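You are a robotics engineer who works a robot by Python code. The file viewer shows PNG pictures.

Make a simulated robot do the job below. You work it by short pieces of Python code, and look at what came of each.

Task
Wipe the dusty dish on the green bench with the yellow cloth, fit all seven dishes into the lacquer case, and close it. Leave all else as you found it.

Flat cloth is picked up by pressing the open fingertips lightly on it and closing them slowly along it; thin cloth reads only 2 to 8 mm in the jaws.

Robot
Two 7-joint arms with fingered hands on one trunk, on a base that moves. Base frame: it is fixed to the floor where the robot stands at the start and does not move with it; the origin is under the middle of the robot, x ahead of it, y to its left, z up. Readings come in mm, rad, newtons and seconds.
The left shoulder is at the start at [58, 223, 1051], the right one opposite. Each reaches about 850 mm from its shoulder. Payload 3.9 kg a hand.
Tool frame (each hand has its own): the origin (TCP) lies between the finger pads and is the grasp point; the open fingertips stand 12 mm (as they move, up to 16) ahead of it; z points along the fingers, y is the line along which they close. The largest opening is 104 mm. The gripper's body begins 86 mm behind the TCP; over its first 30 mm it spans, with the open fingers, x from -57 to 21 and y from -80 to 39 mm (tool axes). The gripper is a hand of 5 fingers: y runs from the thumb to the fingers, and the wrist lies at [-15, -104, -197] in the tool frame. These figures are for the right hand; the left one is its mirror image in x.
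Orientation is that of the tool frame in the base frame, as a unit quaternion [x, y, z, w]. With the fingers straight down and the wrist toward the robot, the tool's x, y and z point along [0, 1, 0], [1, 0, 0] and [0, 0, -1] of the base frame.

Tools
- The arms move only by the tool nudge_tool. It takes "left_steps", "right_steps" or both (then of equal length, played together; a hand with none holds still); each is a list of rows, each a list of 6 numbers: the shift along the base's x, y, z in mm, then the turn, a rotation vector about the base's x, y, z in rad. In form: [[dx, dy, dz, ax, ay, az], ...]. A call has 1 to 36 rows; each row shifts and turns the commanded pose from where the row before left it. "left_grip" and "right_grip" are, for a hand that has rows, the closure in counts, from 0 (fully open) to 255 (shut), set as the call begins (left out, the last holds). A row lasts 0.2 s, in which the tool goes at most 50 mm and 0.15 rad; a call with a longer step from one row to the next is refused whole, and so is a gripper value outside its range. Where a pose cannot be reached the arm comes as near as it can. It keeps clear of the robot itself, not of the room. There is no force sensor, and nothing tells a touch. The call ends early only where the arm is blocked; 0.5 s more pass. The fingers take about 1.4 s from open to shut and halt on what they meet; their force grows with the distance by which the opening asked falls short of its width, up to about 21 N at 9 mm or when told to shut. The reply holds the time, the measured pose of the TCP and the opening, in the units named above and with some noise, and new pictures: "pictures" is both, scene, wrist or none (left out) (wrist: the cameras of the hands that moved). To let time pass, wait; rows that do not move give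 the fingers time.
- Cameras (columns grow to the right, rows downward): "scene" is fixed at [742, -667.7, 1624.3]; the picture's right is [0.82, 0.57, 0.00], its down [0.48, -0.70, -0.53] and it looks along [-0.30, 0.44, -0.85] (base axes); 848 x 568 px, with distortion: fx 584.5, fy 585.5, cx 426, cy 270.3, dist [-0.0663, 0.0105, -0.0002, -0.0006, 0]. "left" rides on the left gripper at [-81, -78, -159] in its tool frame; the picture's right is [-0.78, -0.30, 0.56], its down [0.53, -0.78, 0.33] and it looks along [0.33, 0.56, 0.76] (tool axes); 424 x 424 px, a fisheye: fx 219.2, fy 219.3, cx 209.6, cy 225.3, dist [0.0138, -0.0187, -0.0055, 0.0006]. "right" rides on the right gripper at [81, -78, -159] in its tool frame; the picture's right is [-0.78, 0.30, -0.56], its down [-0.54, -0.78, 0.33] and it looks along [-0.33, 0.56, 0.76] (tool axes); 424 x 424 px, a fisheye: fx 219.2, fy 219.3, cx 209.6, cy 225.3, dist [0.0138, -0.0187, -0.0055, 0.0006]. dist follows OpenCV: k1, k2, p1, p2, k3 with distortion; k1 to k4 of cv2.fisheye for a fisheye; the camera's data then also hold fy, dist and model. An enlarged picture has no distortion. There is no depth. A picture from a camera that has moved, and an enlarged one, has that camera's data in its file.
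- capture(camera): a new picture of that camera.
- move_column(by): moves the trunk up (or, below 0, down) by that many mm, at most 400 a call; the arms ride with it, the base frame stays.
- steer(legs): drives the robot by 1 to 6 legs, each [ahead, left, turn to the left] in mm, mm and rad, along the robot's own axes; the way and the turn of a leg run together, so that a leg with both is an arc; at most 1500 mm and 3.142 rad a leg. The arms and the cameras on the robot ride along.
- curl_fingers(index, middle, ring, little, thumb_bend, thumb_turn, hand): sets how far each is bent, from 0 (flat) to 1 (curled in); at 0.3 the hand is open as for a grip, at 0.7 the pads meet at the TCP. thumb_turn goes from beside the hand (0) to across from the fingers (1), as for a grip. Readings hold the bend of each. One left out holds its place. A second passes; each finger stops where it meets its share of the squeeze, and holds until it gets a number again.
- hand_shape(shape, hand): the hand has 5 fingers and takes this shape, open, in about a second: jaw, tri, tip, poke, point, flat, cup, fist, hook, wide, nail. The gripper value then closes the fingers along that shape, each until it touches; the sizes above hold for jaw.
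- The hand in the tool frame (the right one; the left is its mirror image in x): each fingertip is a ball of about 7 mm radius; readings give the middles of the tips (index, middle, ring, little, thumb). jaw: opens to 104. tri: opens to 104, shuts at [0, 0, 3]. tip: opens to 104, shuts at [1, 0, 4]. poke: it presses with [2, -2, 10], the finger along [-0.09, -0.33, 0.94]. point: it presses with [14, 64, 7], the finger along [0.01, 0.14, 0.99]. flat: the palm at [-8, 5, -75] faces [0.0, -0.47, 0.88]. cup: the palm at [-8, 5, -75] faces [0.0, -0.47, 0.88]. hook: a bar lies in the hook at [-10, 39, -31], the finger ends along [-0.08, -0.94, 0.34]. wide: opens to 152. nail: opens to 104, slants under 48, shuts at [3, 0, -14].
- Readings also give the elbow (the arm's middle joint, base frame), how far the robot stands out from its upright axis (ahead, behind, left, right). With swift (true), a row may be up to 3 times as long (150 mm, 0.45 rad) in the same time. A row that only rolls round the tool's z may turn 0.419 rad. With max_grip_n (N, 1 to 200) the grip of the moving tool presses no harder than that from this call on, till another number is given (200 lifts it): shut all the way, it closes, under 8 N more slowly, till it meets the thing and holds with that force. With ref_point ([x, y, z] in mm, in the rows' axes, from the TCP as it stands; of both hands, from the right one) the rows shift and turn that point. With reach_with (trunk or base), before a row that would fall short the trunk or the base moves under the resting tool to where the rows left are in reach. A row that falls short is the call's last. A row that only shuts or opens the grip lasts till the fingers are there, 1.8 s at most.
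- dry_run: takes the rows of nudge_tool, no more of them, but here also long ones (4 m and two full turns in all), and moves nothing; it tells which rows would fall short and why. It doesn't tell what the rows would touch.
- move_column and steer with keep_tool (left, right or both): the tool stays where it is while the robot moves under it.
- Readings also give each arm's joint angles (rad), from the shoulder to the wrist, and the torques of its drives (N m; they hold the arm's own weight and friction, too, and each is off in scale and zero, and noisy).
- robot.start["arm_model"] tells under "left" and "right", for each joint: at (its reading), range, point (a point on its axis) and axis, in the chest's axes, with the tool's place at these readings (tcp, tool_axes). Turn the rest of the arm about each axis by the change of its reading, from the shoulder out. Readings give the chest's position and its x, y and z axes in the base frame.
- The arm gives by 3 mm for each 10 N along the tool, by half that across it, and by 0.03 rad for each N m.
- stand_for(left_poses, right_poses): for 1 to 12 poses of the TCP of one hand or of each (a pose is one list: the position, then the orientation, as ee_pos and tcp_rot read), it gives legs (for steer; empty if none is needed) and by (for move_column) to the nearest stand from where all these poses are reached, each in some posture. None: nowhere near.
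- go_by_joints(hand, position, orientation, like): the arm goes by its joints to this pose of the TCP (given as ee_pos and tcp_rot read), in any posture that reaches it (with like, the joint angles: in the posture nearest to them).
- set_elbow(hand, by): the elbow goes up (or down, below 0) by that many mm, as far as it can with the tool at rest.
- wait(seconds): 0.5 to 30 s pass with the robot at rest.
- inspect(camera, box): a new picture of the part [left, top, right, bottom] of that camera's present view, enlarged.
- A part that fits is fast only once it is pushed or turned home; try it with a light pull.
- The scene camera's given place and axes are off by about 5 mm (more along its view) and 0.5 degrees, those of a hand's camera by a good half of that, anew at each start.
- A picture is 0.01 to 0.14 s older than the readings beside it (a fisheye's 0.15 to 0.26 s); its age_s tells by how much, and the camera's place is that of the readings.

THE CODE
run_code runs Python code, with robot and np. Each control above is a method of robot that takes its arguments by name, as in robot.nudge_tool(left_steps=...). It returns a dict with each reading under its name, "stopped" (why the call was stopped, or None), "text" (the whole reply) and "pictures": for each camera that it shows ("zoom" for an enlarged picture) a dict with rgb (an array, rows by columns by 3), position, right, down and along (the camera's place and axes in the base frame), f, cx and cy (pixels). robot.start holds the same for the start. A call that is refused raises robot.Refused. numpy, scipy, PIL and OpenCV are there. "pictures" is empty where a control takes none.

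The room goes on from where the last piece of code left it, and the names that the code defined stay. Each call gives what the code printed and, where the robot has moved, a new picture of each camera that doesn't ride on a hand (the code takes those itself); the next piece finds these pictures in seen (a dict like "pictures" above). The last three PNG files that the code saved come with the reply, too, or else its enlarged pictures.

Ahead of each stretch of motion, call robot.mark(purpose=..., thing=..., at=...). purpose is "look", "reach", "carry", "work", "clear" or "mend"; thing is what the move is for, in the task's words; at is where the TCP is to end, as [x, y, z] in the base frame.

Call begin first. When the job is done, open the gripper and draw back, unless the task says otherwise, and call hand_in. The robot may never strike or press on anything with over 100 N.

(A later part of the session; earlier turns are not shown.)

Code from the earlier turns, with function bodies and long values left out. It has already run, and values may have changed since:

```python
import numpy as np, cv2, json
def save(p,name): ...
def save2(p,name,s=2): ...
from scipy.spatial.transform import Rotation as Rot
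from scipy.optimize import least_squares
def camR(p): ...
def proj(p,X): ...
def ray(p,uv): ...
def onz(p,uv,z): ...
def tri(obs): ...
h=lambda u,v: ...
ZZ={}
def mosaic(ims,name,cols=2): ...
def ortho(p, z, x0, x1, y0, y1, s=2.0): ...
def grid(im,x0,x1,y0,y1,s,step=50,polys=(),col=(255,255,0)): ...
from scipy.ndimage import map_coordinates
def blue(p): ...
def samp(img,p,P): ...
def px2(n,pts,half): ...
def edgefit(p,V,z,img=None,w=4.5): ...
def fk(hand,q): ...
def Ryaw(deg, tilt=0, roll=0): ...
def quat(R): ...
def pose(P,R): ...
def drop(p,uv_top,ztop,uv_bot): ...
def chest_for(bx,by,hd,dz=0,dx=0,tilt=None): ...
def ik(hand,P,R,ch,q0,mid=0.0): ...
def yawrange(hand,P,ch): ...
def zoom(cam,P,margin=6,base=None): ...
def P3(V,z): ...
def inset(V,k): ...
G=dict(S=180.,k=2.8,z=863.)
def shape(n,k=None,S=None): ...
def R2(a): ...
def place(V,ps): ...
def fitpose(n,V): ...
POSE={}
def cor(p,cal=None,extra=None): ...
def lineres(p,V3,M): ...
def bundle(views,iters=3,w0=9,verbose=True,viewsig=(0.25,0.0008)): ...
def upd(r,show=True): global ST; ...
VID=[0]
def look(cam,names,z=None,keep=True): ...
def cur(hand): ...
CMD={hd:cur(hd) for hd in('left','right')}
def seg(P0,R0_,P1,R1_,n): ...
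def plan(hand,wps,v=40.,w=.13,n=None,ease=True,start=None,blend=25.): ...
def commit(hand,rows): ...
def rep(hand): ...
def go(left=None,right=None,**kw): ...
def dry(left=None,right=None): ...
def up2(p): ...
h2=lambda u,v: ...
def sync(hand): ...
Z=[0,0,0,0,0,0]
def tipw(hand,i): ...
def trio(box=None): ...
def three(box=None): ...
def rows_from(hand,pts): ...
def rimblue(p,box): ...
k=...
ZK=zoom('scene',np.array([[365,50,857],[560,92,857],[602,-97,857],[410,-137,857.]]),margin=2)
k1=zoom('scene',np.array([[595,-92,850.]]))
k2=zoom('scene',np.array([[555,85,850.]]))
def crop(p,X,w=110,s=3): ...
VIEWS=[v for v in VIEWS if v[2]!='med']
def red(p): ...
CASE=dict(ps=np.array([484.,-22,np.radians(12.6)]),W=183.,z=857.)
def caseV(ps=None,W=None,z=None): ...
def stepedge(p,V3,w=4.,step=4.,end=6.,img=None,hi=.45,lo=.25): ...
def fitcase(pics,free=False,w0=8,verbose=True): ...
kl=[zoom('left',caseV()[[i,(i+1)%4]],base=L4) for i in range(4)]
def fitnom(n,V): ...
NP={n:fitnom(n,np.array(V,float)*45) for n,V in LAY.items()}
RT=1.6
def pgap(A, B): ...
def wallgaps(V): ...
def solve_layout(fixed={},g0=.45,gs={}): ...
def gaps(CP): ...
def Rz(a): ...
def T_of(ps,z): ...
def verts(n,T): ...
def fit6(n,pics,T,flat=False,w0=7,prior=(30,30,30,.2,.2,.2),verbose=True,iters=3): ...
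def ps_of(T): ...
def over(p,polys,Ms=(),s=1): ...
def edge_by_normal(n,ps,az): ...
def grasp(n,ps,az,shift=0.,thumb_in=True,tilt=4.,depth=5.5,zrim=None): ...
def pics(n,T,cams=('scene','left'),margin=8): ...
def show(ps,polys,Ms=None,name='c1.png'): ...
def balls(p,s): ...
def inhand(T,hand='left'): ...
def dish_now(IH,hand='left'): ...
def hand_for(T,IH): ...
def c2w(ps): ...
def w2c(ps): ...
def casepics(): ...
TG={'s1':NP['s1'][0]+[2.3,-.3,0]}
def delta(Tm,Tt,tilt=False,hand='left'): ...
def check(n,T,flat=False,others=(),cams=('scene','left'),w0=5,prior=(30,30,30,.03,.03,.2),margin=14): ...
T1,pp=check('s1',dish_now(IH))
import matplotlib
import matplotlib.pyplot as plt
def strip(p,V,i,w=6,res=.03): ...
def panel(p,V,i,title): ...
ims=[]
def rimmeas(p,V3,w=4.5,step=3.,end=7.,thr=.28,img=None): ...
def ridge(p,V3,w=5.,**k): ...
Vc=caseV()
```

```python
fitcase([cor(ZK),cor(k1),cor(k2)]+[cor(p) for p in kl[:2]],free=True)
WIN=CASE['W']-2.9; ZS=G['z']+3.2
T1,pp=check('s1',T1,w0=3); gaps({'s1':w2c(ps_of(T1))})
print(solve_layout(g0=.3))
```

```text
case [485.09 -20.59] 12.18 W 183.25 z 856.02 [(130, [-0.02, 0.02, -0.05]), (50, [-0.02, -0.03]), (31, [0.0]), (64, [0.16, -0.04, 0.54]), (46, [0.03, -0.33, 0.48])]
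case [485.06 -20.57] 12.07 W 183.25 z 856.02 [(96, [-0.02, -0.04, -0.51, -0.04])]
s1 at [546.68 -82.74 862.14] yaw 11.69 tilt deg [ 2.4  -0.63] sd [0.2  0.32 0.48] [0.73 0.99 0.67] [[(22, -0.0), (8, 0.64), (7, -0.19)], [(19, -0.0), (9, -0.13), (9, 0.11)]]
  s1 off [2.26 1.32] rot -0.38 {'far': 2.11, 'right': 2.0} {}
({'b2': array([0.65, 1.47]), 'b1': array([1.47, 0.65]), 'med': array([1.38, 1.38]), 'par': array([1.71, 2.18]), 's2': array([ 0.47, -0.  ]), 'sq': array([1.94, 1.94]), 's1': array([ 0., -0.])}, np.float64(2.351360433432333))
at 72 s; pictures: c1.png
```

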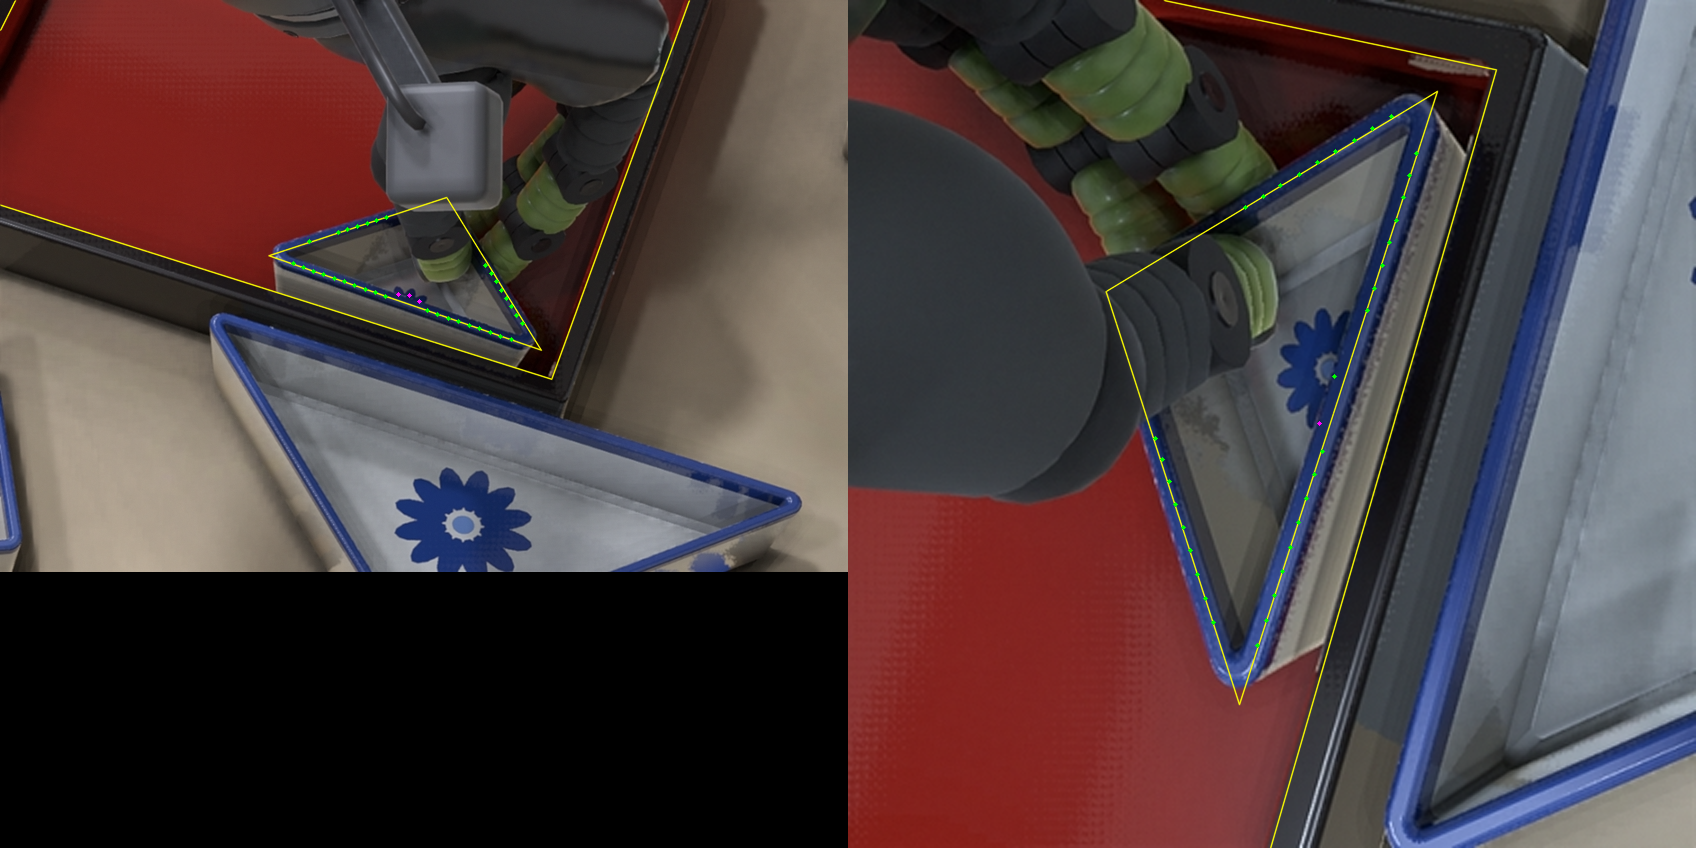

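```python
Pn,Rn=delta(T1,T_of(c2w(TG['s1']+[0,-.1,0]),T1[1][2]-.2)); print(Pn-CMD['left'][0])
r=go(left=plan('left',[(Pn,Rn)],n=1))
robot.mark(purpose='clear',thing='small triangular dish',at=(CMD['left'][0]+[0,0,30]).round().tolist())
r=go(left=[Z],left_grip=228)
T1,pp=check('s1',T_of(c2w(TG['s1']),861.5),w0=3,prior=(30,30,30,1e-4,1e-4,.2)); gaps({'s1':w2c(ps_of(T1))})
```

```text
[ 0.3  -1.63 -0.2 ]
left t 72.2 pos [554.5 -69.4 860.6] err [2.06 0.5  0.33] rot err mrad [5.85 2.96 0.09] yaw 56.1 open 0.2 elbow [410.3, 142.5, 1133.8]
   tips [[-6.3, 7.0, 3.4], [8.0, 7.3, 3.5], [25.6, -4.8, -65.5], [36.9, -6.3, -69.5], [0.8, -6.4, 3.5]] q [2.037, 0.45, -1.887, 1.894, 1.347, -1.766, 2.365] tau [14.78, -1.59, 3.16, -1.2, -0.39, -0.05, 0.06]
["left joints allow a turn about the tool's z of: [4.887, -0.873]"]
left t 73.8 pos [555.3 -70.6 859.7] err [ 2.86 -0.7  -0.57] rot err mrad [ 5.24  0.98 -3.71] yaw 55.9 open 11.2 elbow [410.7, 144.9, 1133.2]
   tips [[-9.1, 12.7, 4.3], [9.0, 13.3, 3.5], [24.6, -6.8, -56.6], [37.1, -6.4, -63.8], [0.1, -13.5, 2.6]] q [2.035, 0.449, -1.887, 1.892, 1.346, -1.766, 2.367] tau [16.41, -0.73, 3.17, -0.99, -0.56, -0.31, 0.09]
["left joints allow a turn about the tool's z of: [4.887, -0.873]"]
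case [485.07 -20.6 ] 12.09 W 183.25 z 856.02 [(84, [-0.0, -0.06, -0.12, -0.07])]
s1 at [546.16 -85.04 862.85] yaw 10.75 tilt deg [0. 0.] sd [0.15 0.3  0.44] [0.01 0.01 0.18] [[(22, -0.02), (11, 0.01), (8, -0.07)], [(18, -0.0), (14, -0.04), (7, 0.05)]]
  s1 off [ 1.24 -0.81] rot -1.34 {'far': 3.36, 'right': -0.78} {}
at 74 s; pictures: scene, c1.png
```

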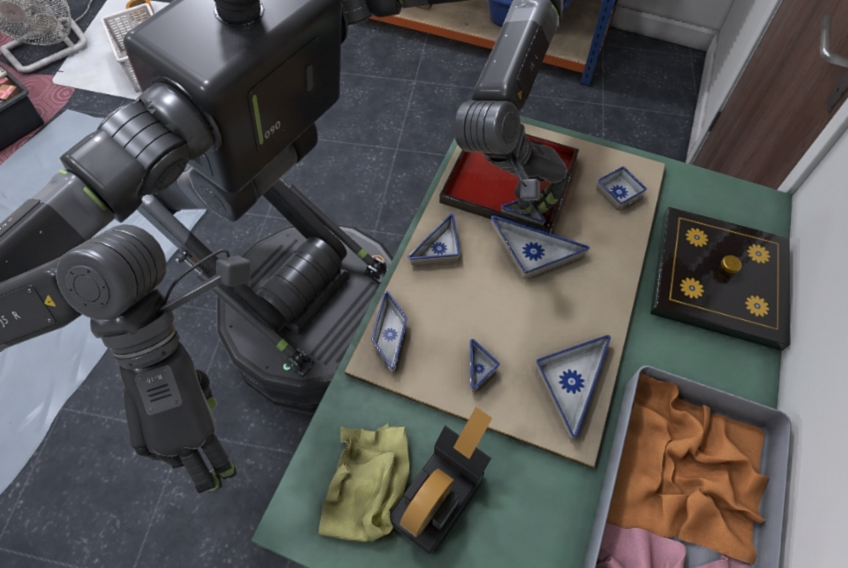

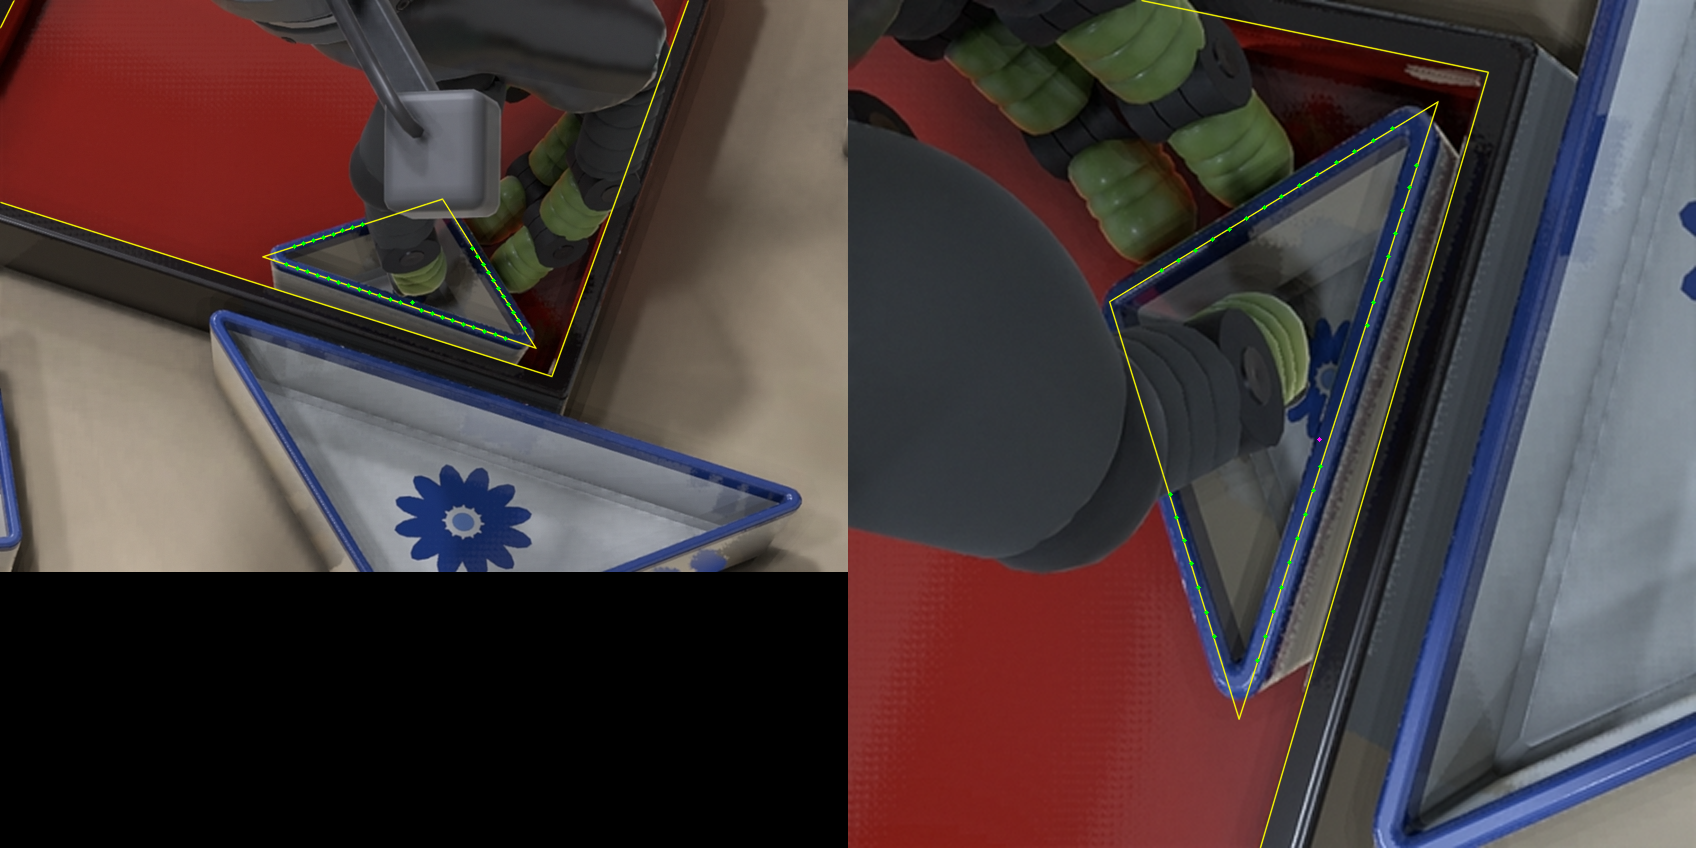

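```python
def fresh(n,w0=5):
    p=cor(zoom('scene',P3(place(shape(n),POSE[n]),G['z']),margin=12)); T,Ms=fit6(n,[p],T_of(POSE[n],G['z']),flat=True,w0=w0); POSE[n]=ps_of(T); return T
fresh('b2')
PG,RG=grasp('b2',POSE['b2'],144,thumb_in=False,tilt=4,depth=6.5)
robot.mark(purpose='reach',thing='large triangular dish',at=PG.round().tolist())
P0,R0c=CMD['left']
rl=plan('left',[(P0+[0,0,30],R0c),(P0+[14,-16,45],Ryaw(48)),(PG+[-14,16,42],Ryaw(-28,tilt=-4)),(PG+[0,0,20],RG)],v=36,w=.14)
t=robot.dry_run(left_steps=rl)['text']; print(len(rl),t)
```

```text
b2 at [ 745.91 -300.1   857.43] yaw 98.55 tilt deg [0. 0.] sd [0.04 0.07 0.  ] [0.   0.   0.05] [[(52, 0.02), (36, 0.01), (36, 0.02)]]
edge 1 normal 143.5 s 79.1 of 119.2 pinch [ 713.7  -276.3   852.53]
14 every row is in reach
left fingertips at the last pose, as now bent (base frame): [[721.0, -291.0, 872.0], [732.0, -277.0, 872.0], [722.0, -250.0, 931.0], [728.0, -240.0, 938.0], [705.0, -269.0, 871.0]]
at 74 s; pictures: scene, 372_zoom.png
```

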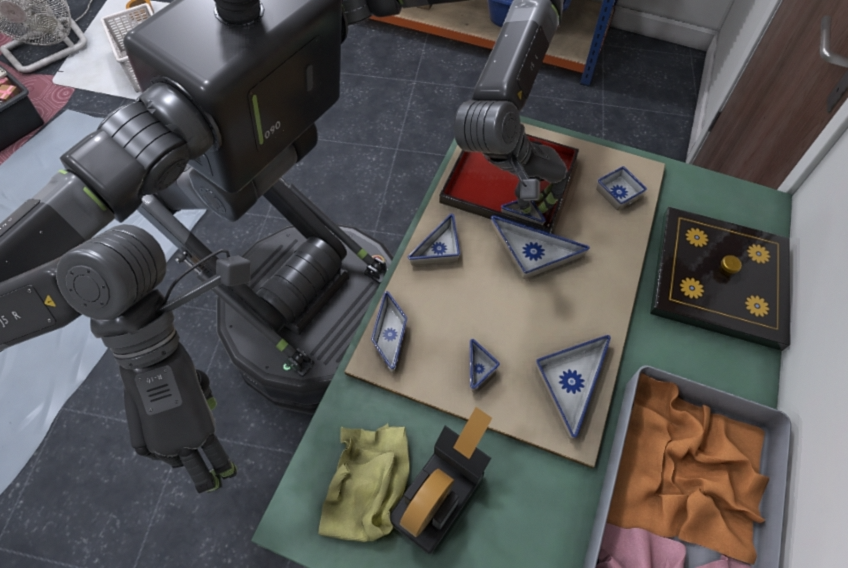

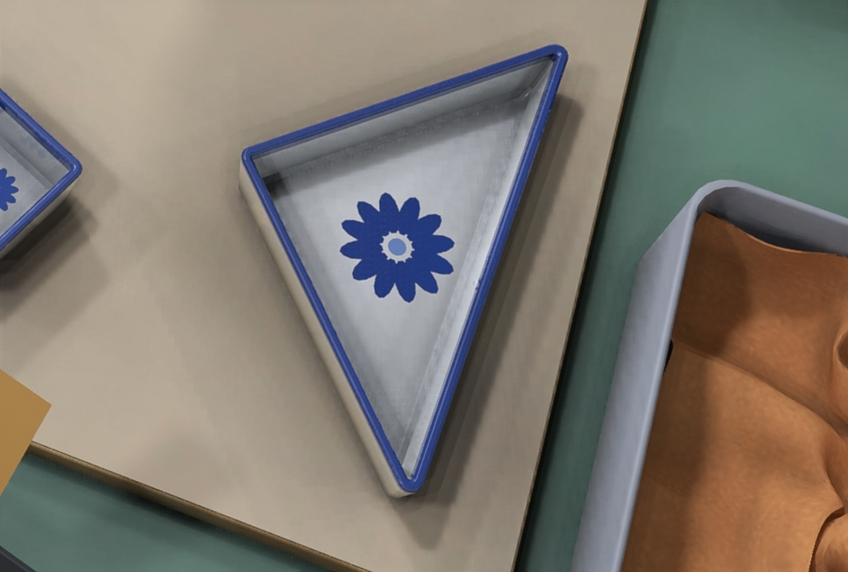

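```python
CMD['left']=(CMD['left'][0]+[1.6,.5,0],CMD['left'][1])
def grasp(n,ps,az,shift=0.,thumb_in=True,tilt=4.,depth=5.5,zrim=None):
    i,a=edge_by_normal(n,ps,az); V=place(shape(n),ps); A_,B_=V[i],V[(i+1)%len(V)]; t=(B_-A_)/np.linalg.norm(B_-A_); s=(ps[:2]-A_)@t+shift
    X=np.r_[A_+t*s,(zrim or G['z'])+RT-depth]; R=Ryaw(a if thumb_in else a+180,tilt=tilt if thumb_in else -tilt)
    print('edge',i,'normal %.1f'%a,'s %.1f of %.1f'%(s,np.linalg.norm(B_-A_)),'pinch',X)
    return X-R@np.array([0,.2,3.5]),R
PG,RG=grasp('b2',POSE['b2'],144,thumb_in=False,tilt=4,depth=6.5)
P0,R0c=CMD['left']
rl=plan('left',[(P0+[0,0,30],R0c),(P0+[14,-16,45],Ryaw(48)),(PG+[-12,14,44],Ryaw(-30,tilt=-4)),(PG+[0,0,26],RG)],v=36,w=.14)
rl+=[[0,0,-12,0,0,0],[0,0,-9,0,0,0],[0,0,-5,0,0,0]]
r=go(left=rl,left_grip=218)
pb=[cor(p) for p in pics('b2',T_of(POSE['b2'],G['z']))]; show(pb,[verts('b2',T_of(POSE['b2'],G['z']))],name='c2.png')
T1,pp=check('s1',T_of(c2w(TG['s1']),861.5),flat=True,cams=('scene',),w0=3); gaps({'s1':w2c(ps_of(T1))})
```

```text
edge 1 normal 143.5 s 79.1 of 119.2 pinch [ 713.7  -276.3   852.53]
left t 77.6 pos [ 713.6 -277.   855.2] err [ 0.26 -0.96 -0.81] rot err mrad [-2.16  0.51 -0.16] yaw -36.5 open 15.4 elbow [446.2, 48.4, 1077.6]
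   tips [[-9.2, 14.7, 3.6], [9.5, 16.2, 4.1], [25.0, -7.3, -55.3], [35.6, -7.5, -62.0], [1.2, -16.0, 2.7]] q [1.836, 0.155, -1.754, 1.166, 1.396, -0.796, 0.51] tau [20.25, -0.38, 3.9, -1.06, -0.32, 0.62, 0.02]
["left joints allow a turn about the tool's z of: [0.873, -1.571]"]
case [485.08 -20.79] 12.05 W 183.25 z 856.02 [(70, [-0.01, -0.01])]
s1 at [545.6  -84.07 861.5 ] yaw 10.70 tilt deg [ 0. -0.] sd [0.19 0.17 0.  ] [0.   0.   0.38] [[(16, -0.01), (14, -0.0)]]
  s1 off [0.97 0.48] rot -1.35 {'far': 3.63, 'right': 0.49} {}
at 78 s; pictures: scene, c2.png, c1.png
```

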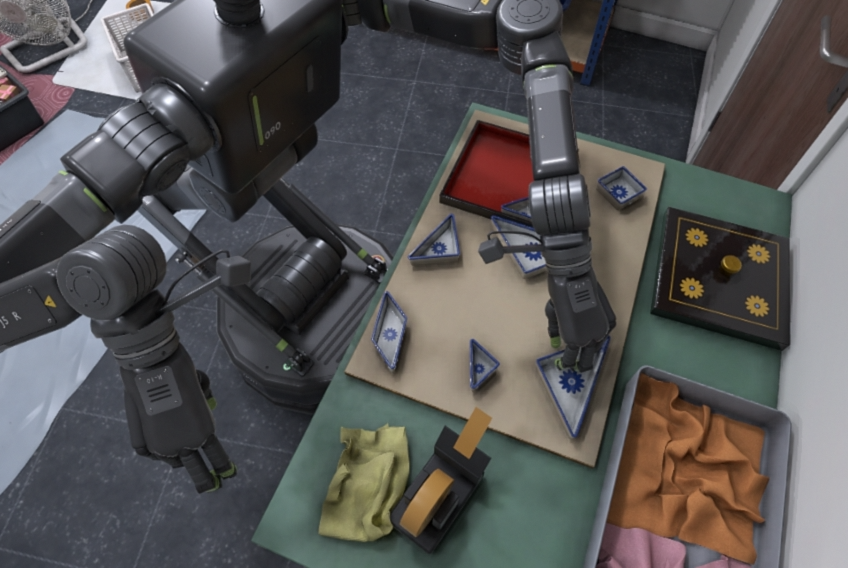

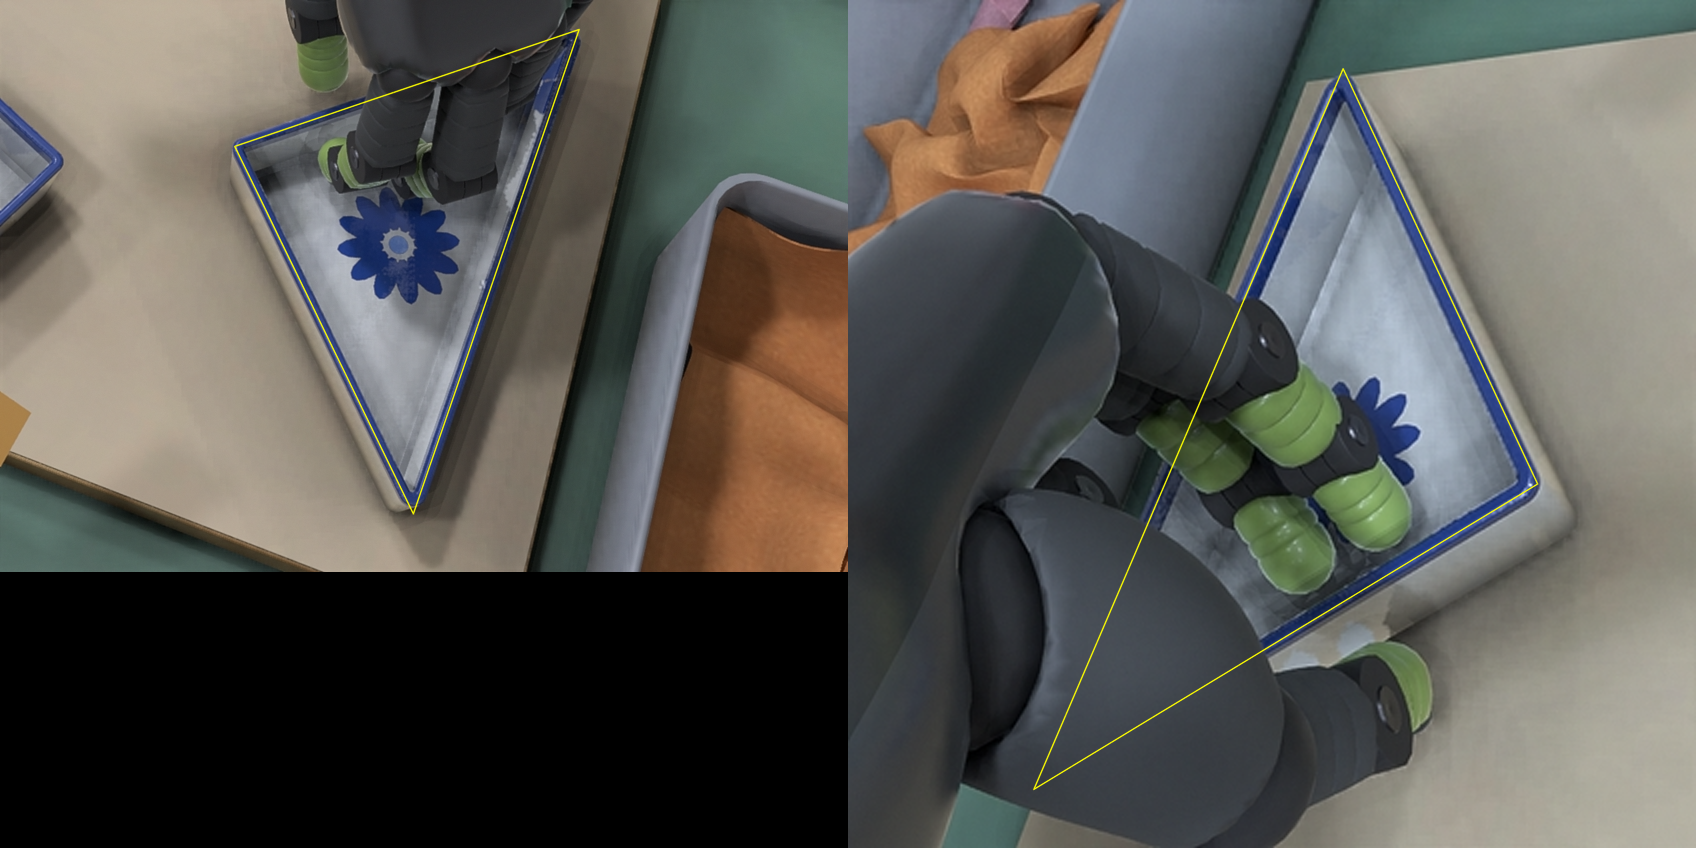

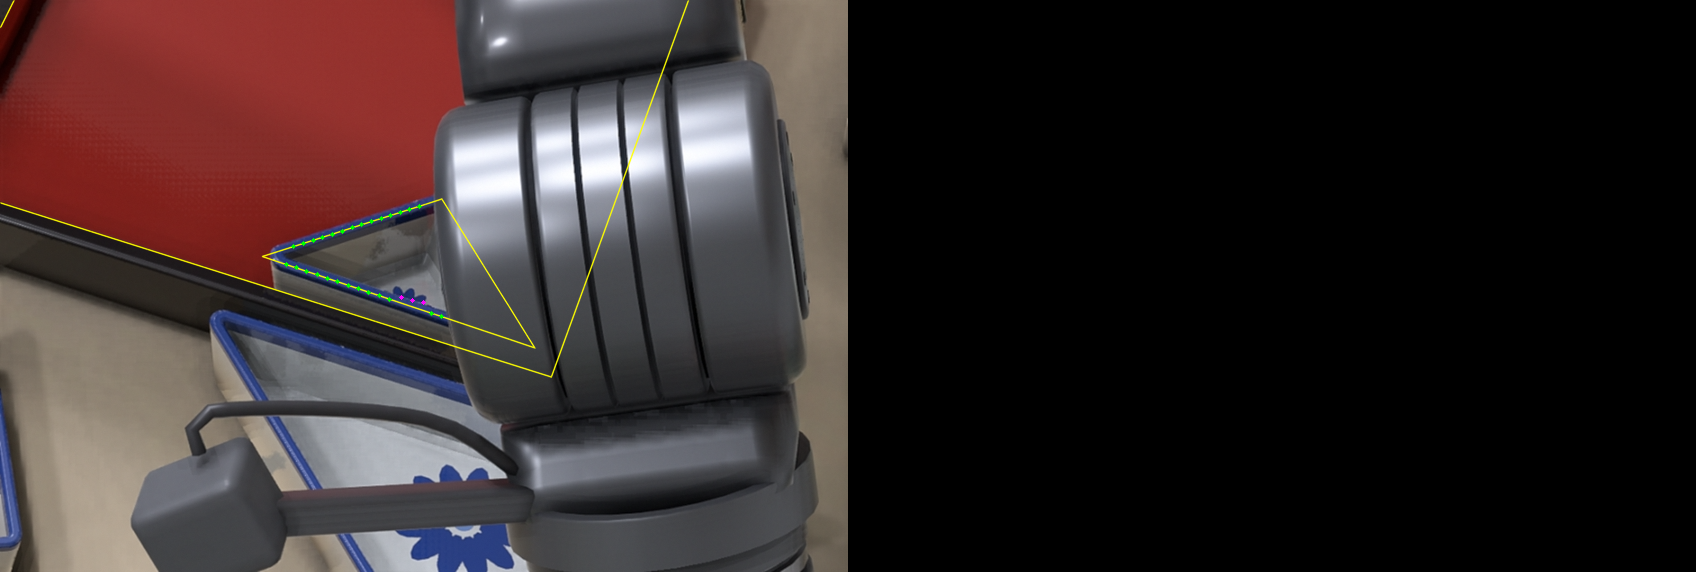

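```python
VID[0]+=1; p=zoom('left',verts('b2',T_of(POSE['b2'],G['z']))); VIEWS.append(('left',VID[0],'b2',p))
r=go(left=[Z],left_grip=255)
IH=inhand(T_of(POSE['b2'],G['z']))
TG['b2']=NP['b2'][0]+[.6,1.4,0]
robot.mark(purpose='carry',thing='large triangular dish',at=hand_for(T_of(c2w(TG['b2']),861.5),IH)[0].round().tolist())
r=go(left=[[0,0,8,0,0,0],[0,0,16,0,0,0],[-3,4,16,0,0,0]])
T=dish_now(IH); pp=[cor(p) for p in pics('b2',T,margin=14)]
T1,Ms=fit6('b2',pp,T,w0=9,iters=4); show(pp,[verts('b2',T1)],Ms); print(verts('b2',T1),T[1])
```

```text
left t 78.9 pos [ 713.7 -277.2  855.1] err [ 0.36 -1.16 -0.91] rot err mrad [-0.49 -2.97  4.43] yaw -36.2 open 0.0 elbow [444.5, 47.7, 1078.8]
   tips [[-6.9, 6.6, 5.0], [8.6, 6.9, 3.2], [24.8, -7.3, -57.6], [35.8, -8.4, -65.4], [0.5, -6.8, 3.8]] q [1.836, 0.155, -1.752, 1.164, 1.396, -0.796, 0.51] tau [19.71, 0.68, 3.38, -0.55, -0.42, 0.46, 0.07]
["left joints allow a turn about the tool's z of: [0.873, -1.571]"]
left t 80.1 pos [ 711.6 -273.8  895.4] err [ 1.26 -1.76 -0.61] rot err mrad [-1.26 -1.28 -0.1 ] yaw -36.5 open 0.0 elbow [443.2, 54.8, 1095.6]
   tips [[-6.6, 7.0, 5.4], [10.8, 6.9, 3.6], [25.4, -5.9, -64.9], [36.6, -6.7, -69.6], [-0.4, -5.5, 1.2]] q [1.888, 0.175, -1.705, 1.185, 1.436, -0.864, 0.485] tau [20.8, -0.25, 4.16, -1.31, -0.25, 0.6, 0.03]
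["left joints allow a turn about the tool's z of: [0.873, -1.571]"]
b2 at [ 742.49 -295.18  886.14] yaw 98.45 tilt deg [13.63 -7.81] sd [0.07 0.09 0.23] [0.34 0.2  0.08] [[(45, 0.01), (7, 0.0), (36, -0.04)], [(20, 0.11), (10, 0.02), (26, 2.03)]]
[[ 781.22 -372.28  865.62]
 [ 756.83 -208.11  894.93]
 [ 688.09 -305.41  898.14]] [ 743.71 -296.84  897.69]
at 80 s; pictures: scene, c1.png
```

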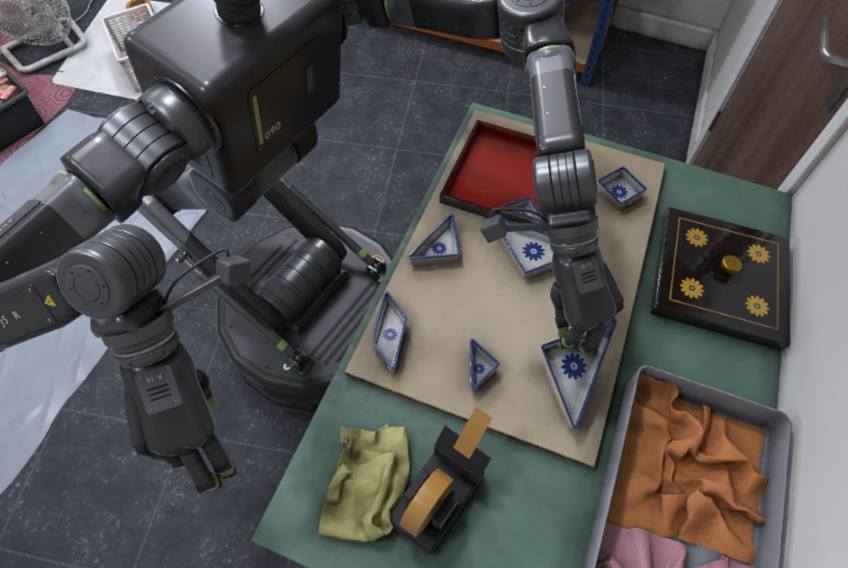

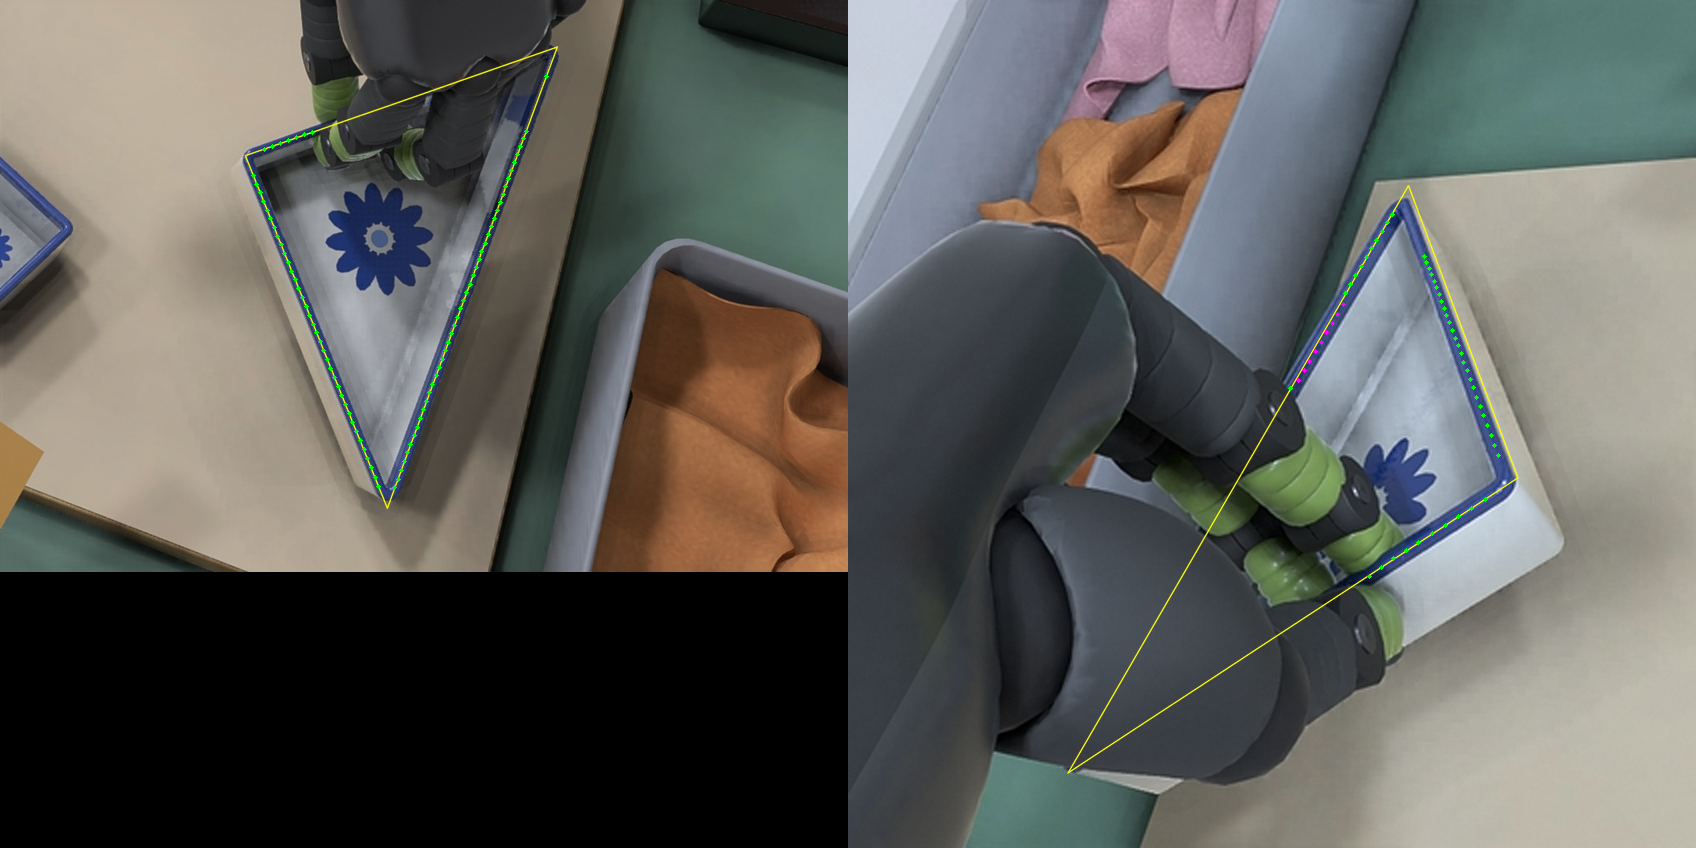

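```python
def fit6(n,pics,T,flat=False,w0=7,prior=(30,30,30,.2,.2,.2),verbose=True,iters=3,soft=True):
    T0=T
    def mk(x): return (Rot.from_rotvec(x[3:]).as_matrix()@T0[0],T0[1]+x[:3])
    x=np.zeros(6); sig=np.array(prior,float)
    if flat: sig[2:5]=[1e-3,1e-5,1e-5]
    for it in range(iters):
        Ms=[rimmeas(p,verts(n,mk(x)),w=w0 if it==0 else (min(w0,4.5) if it==1 else 2.5)) for p in pics]
        def f(x,split=False,sc=.3):
            V=verts(n,mk(x)); rs=[lineres(p,V,M) if len(M) else np.zeros(0) for p,M in zip(pics,Ms)]
            if split: return rs
            r=np.concatenate([r*(.5+.5*M[:,4]) for r,M in zip(rs,Ms)])
            return np.r_[np.sign(r)*np.sqrt(2*np.log1p((r/sc)**2))*sc/.5,x/sig]
        for sc in ([3,1,.5] if it==0 else [1,.35]):
            s=least_squares(f,x,x_scale=sig,kwargs=dict(sc=sc)); x=s.x
    T=mk(x); sd=np.sqrt(np.diag(np.linalg.pinv(s.jac.T@s.jac)))
    if verbose:
        print(n,'at',T[1],'yaw %.2f'%np.degrees(np.arctan2(T[0][1,0],T[0][0,0])),'tilt deg',np.degrees(T[0][:2,2]),'sd',sd[:3],np.degrees(sd[3:]),
          [[(int((M[:,0]==i).sum()),round(float(np.median(r[M[:,0]==i])),2)) for i in range(len(shape(n))) if (M[:,0]==i).any()] for r,M in zip(f(x,True),Ms)])
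    return T,Ms
T1,Ms=fit6('b2',pp,T1,w0=5,iters=3); show(pp,[verts('b2',T1)],Ms); print(verts('b2',T1))
IH=inhand(T1); P,R=cur('left'); print('verts in tool',(verts('b2',T1)-P)@R)
```

```text
b2 at [ 742.48 -295.2   886.16] yaw 98.45 tilt deg [13.6  -7.85] sd [0.07 0.09 0.22] [0.33 0.19 0.07] [[(45, 0.01), (7, 0.01), (36, -0.02)], [(20, 0.03), (10, 0.01), (9, 1.97)]]
[[ 781.21 -372.28  865.62]
 [ 756.83 -208.14  895.02]
 [ 688.08 -305.43  898.14]]
verts in tool [[-37.83 112.09  37.9 ]
 [ 79.69  -2.66   0.17]
 [-39.42   0.07  -2.73]]
at 80 s; pictures: c1.png
```

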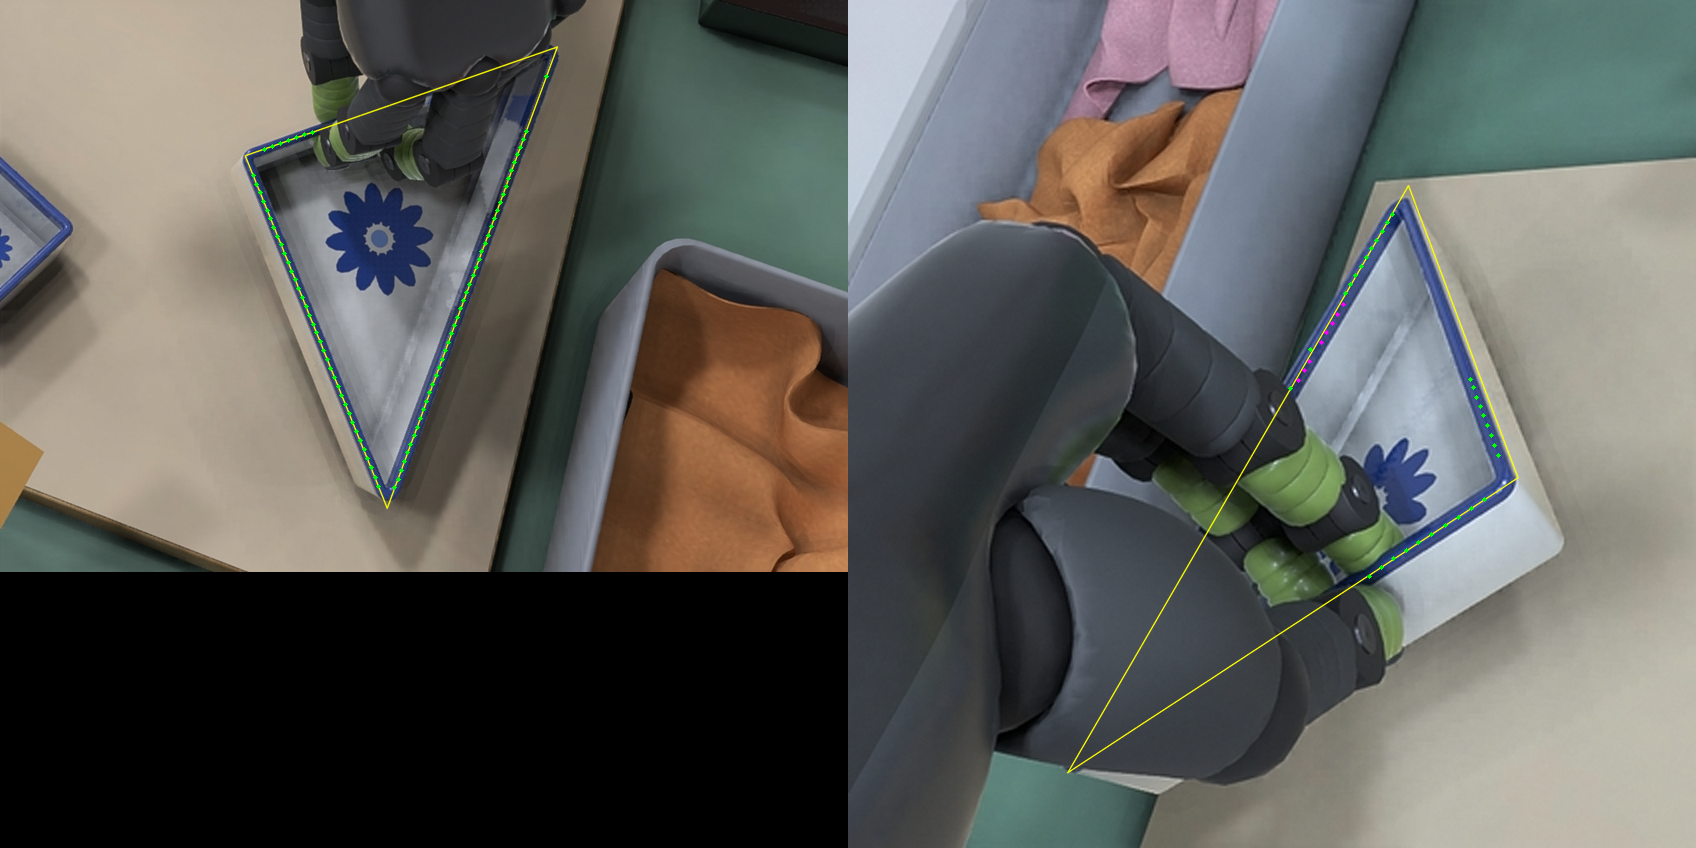

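```python
pp=[cor(p) for p in pics('b2',T1,margin=14)]
T2,Ms=fit6('b2',pp,T1,w0=7,iters=3); show(pp,[verts('b2',T2)],Ms); print(verts('b2',T2))
for p in pp: fit6('b2',[p],T2,w0=4,prior=(30,30,30,.3,.3,.3))
```

```text
b2 at [ 742.44 -295.21  886.14] yaw 98.44 tilt deg [13.62 -7.81] sd [0.07 0.09 0.22] [0.35 0.19 0.07] [[(46, 0.01), (7, 0.03), (36, -0.02)], [(19, 0.04), (10, 0.03), (9, 1.96)]]
[[ 781.16 -372.31  865.64]
 [ 756.8  -208.14  894.93]
 [ 688.04 -305.43  898.14]]
b2 at [ 742.41 -294.65  885.46] yaw 98.54 tilt deg [13.63 -8.9 ] sd [0.08 0.77 2.05] [3.53 1.6  0.58] [[(46, 0.01), (7, -0.0), (36, -0.01)]]
b2 at [ 744.77 -293.42  884.18] yaw 98.93 tilt deg [13.78 -8.2 ] sd [3.83 1.17 4.69] [0.59 1.24 0.54] [[(20, 0.04), (10, -0.01), (33, 0.01)]]
at 80 s; pictures: c1.png
```

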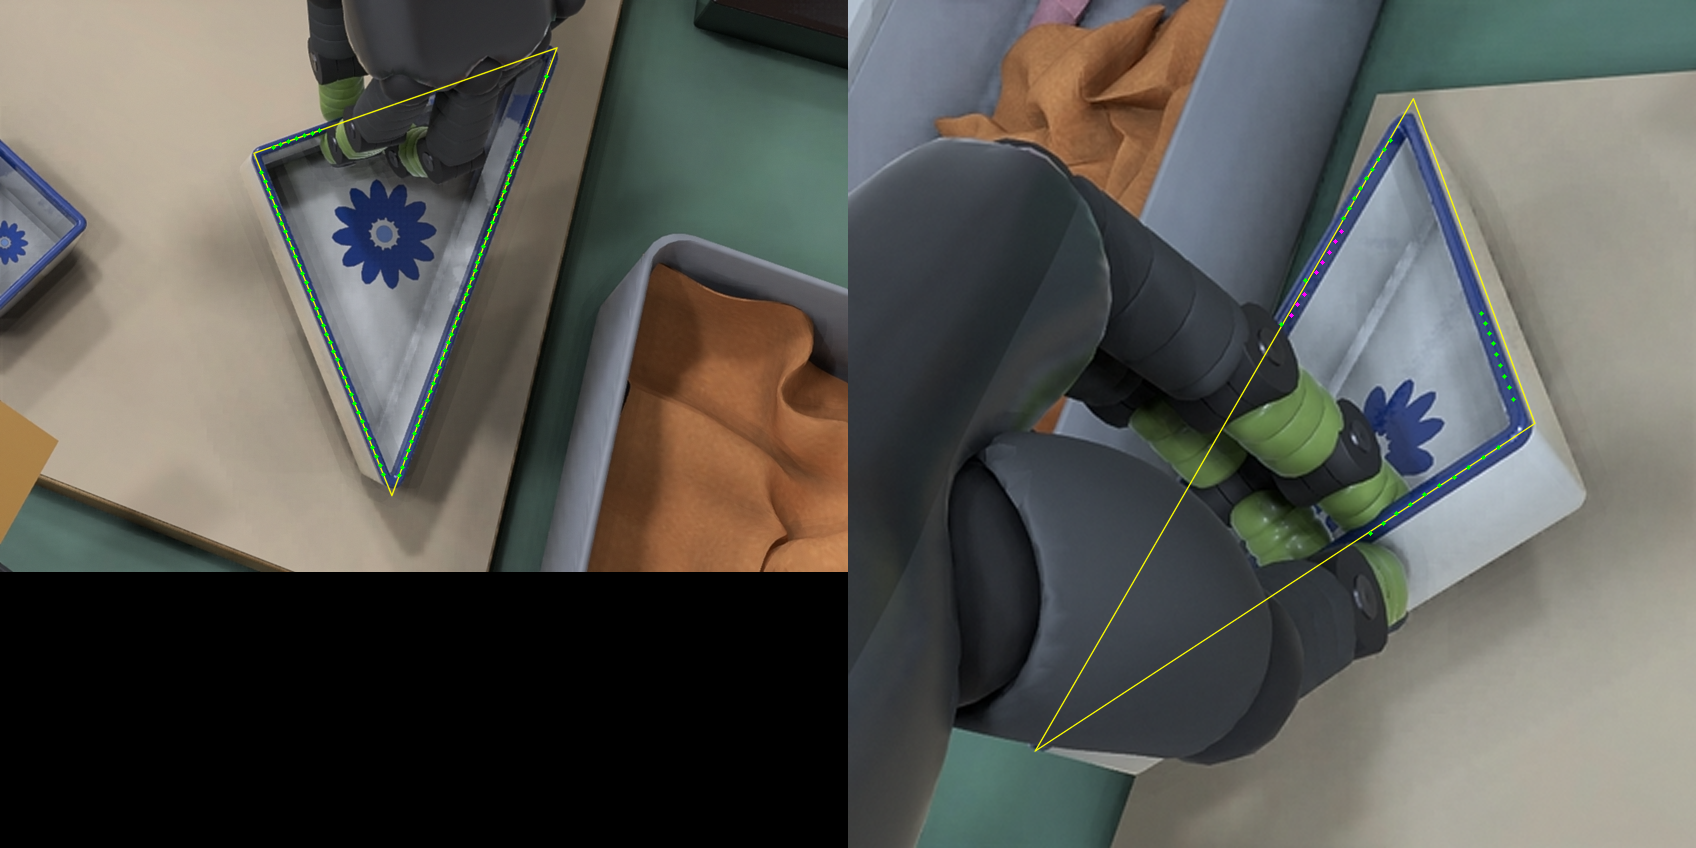

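```python
Tm=(T2[0],T2[1]+[.8,.5,-.5]); IH=inhand(Tm)
ya=c2w(TG['b2'])[2]
Pn,Rn=hand_for(T_of(np.r_[705,-240,ya],903),IH); print(Pn,Rn)
rl=plan('left',[(Pn,Rn)],v=20,w=.08)+[Z]
PH,RH=hand_for(T_of(c2w(TG['b2']+[-7,3,0]),903),IH); PH2,_=hand_for(T_of(c2w(TG['b2']),861),IH)
t=robot.dry_run(left_steps=rl+plan('left',[(PH,RH),(PH2,RH)],start=(Pn,Rn)))['text']; print(len(rl),t)
if t.startswith('every'):
    r=go(left=rl)
    T=dish_now(IH); pp=[cor(p) for p in pics('b2',T,margin=14)]
    T1,Ms=fit6('b2',pp,T,w0=9,iters=4); show(pp,[verts('b2',T1)],Ms); print(verts('b2',T1),T[1])
    P,R=cur('left'); print('verts in tool',(verts('b2',T1)-P)@R)
```

```text
[ 671.38 -219.94  902.01] [[ 0.55  0.78  0.3 ]
 [ 0.83 -0.53 -0.16]
 [ 0.03  0.34 -0.94]]
6 every row is in reach
left fingertips at the last pose, as now bent (base frame): [[513.0, 3.0, 856.0], [523.0, 18.0, 858.0], [499.0, 48.0, 919.0], [505.0, 59.0, 924.0], [506.0, 16.0, 855.0]]
left t 81.8 pos [ 671.7 -220.6  901. ] err [ 0.32 -0.66 -1.01] rot err mrad [-1.04  0.86  6.15] yaw -34.0 open 0.0 elbow [411.3, 157.4, 1089.0]
   tips [[-10.1, 6.1, 5.3], [10.7, 9.0, 4.4], [25.4, -4.2, -65.6], [37.1, -4.6, -71.0], [3.4, -5.4, 1.9]] q [1.873, 0.496, -1.747, 1.721, 0.838, -0.747, 1.037] tau [19.39, 0.13, 5.08, -0.56, -0.7, 0.42, 0.07]
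["left joints allow a turn about the tool's z of: [0.349, -2.793]"]
b2 at [ 703.88 -243.76  897.99] yaw 93.36 tilt deg [  0.49 -11.74] sd [0.05 0.09 0.11] [0.18 0.2  0.06] [[(51, 0.01), (7, 0.15), (36, 0.02)], [(26, -0.01), (10, 0.09), (10, -0.83)]]
[[ 736.29 -324.49  880.81]
 [ 726.62 -159.82  915.36]
 [ 647.33 -247.04  897.8 ]] [ 705.44 -240.45  901.98]
verts in tool [[-51.88  98.09  55.32]
 [ 81.36  15.79  -6.96]
 [-35.56  -6.2    0.02]]
at 82 s; pictures: scene, c1.png
```

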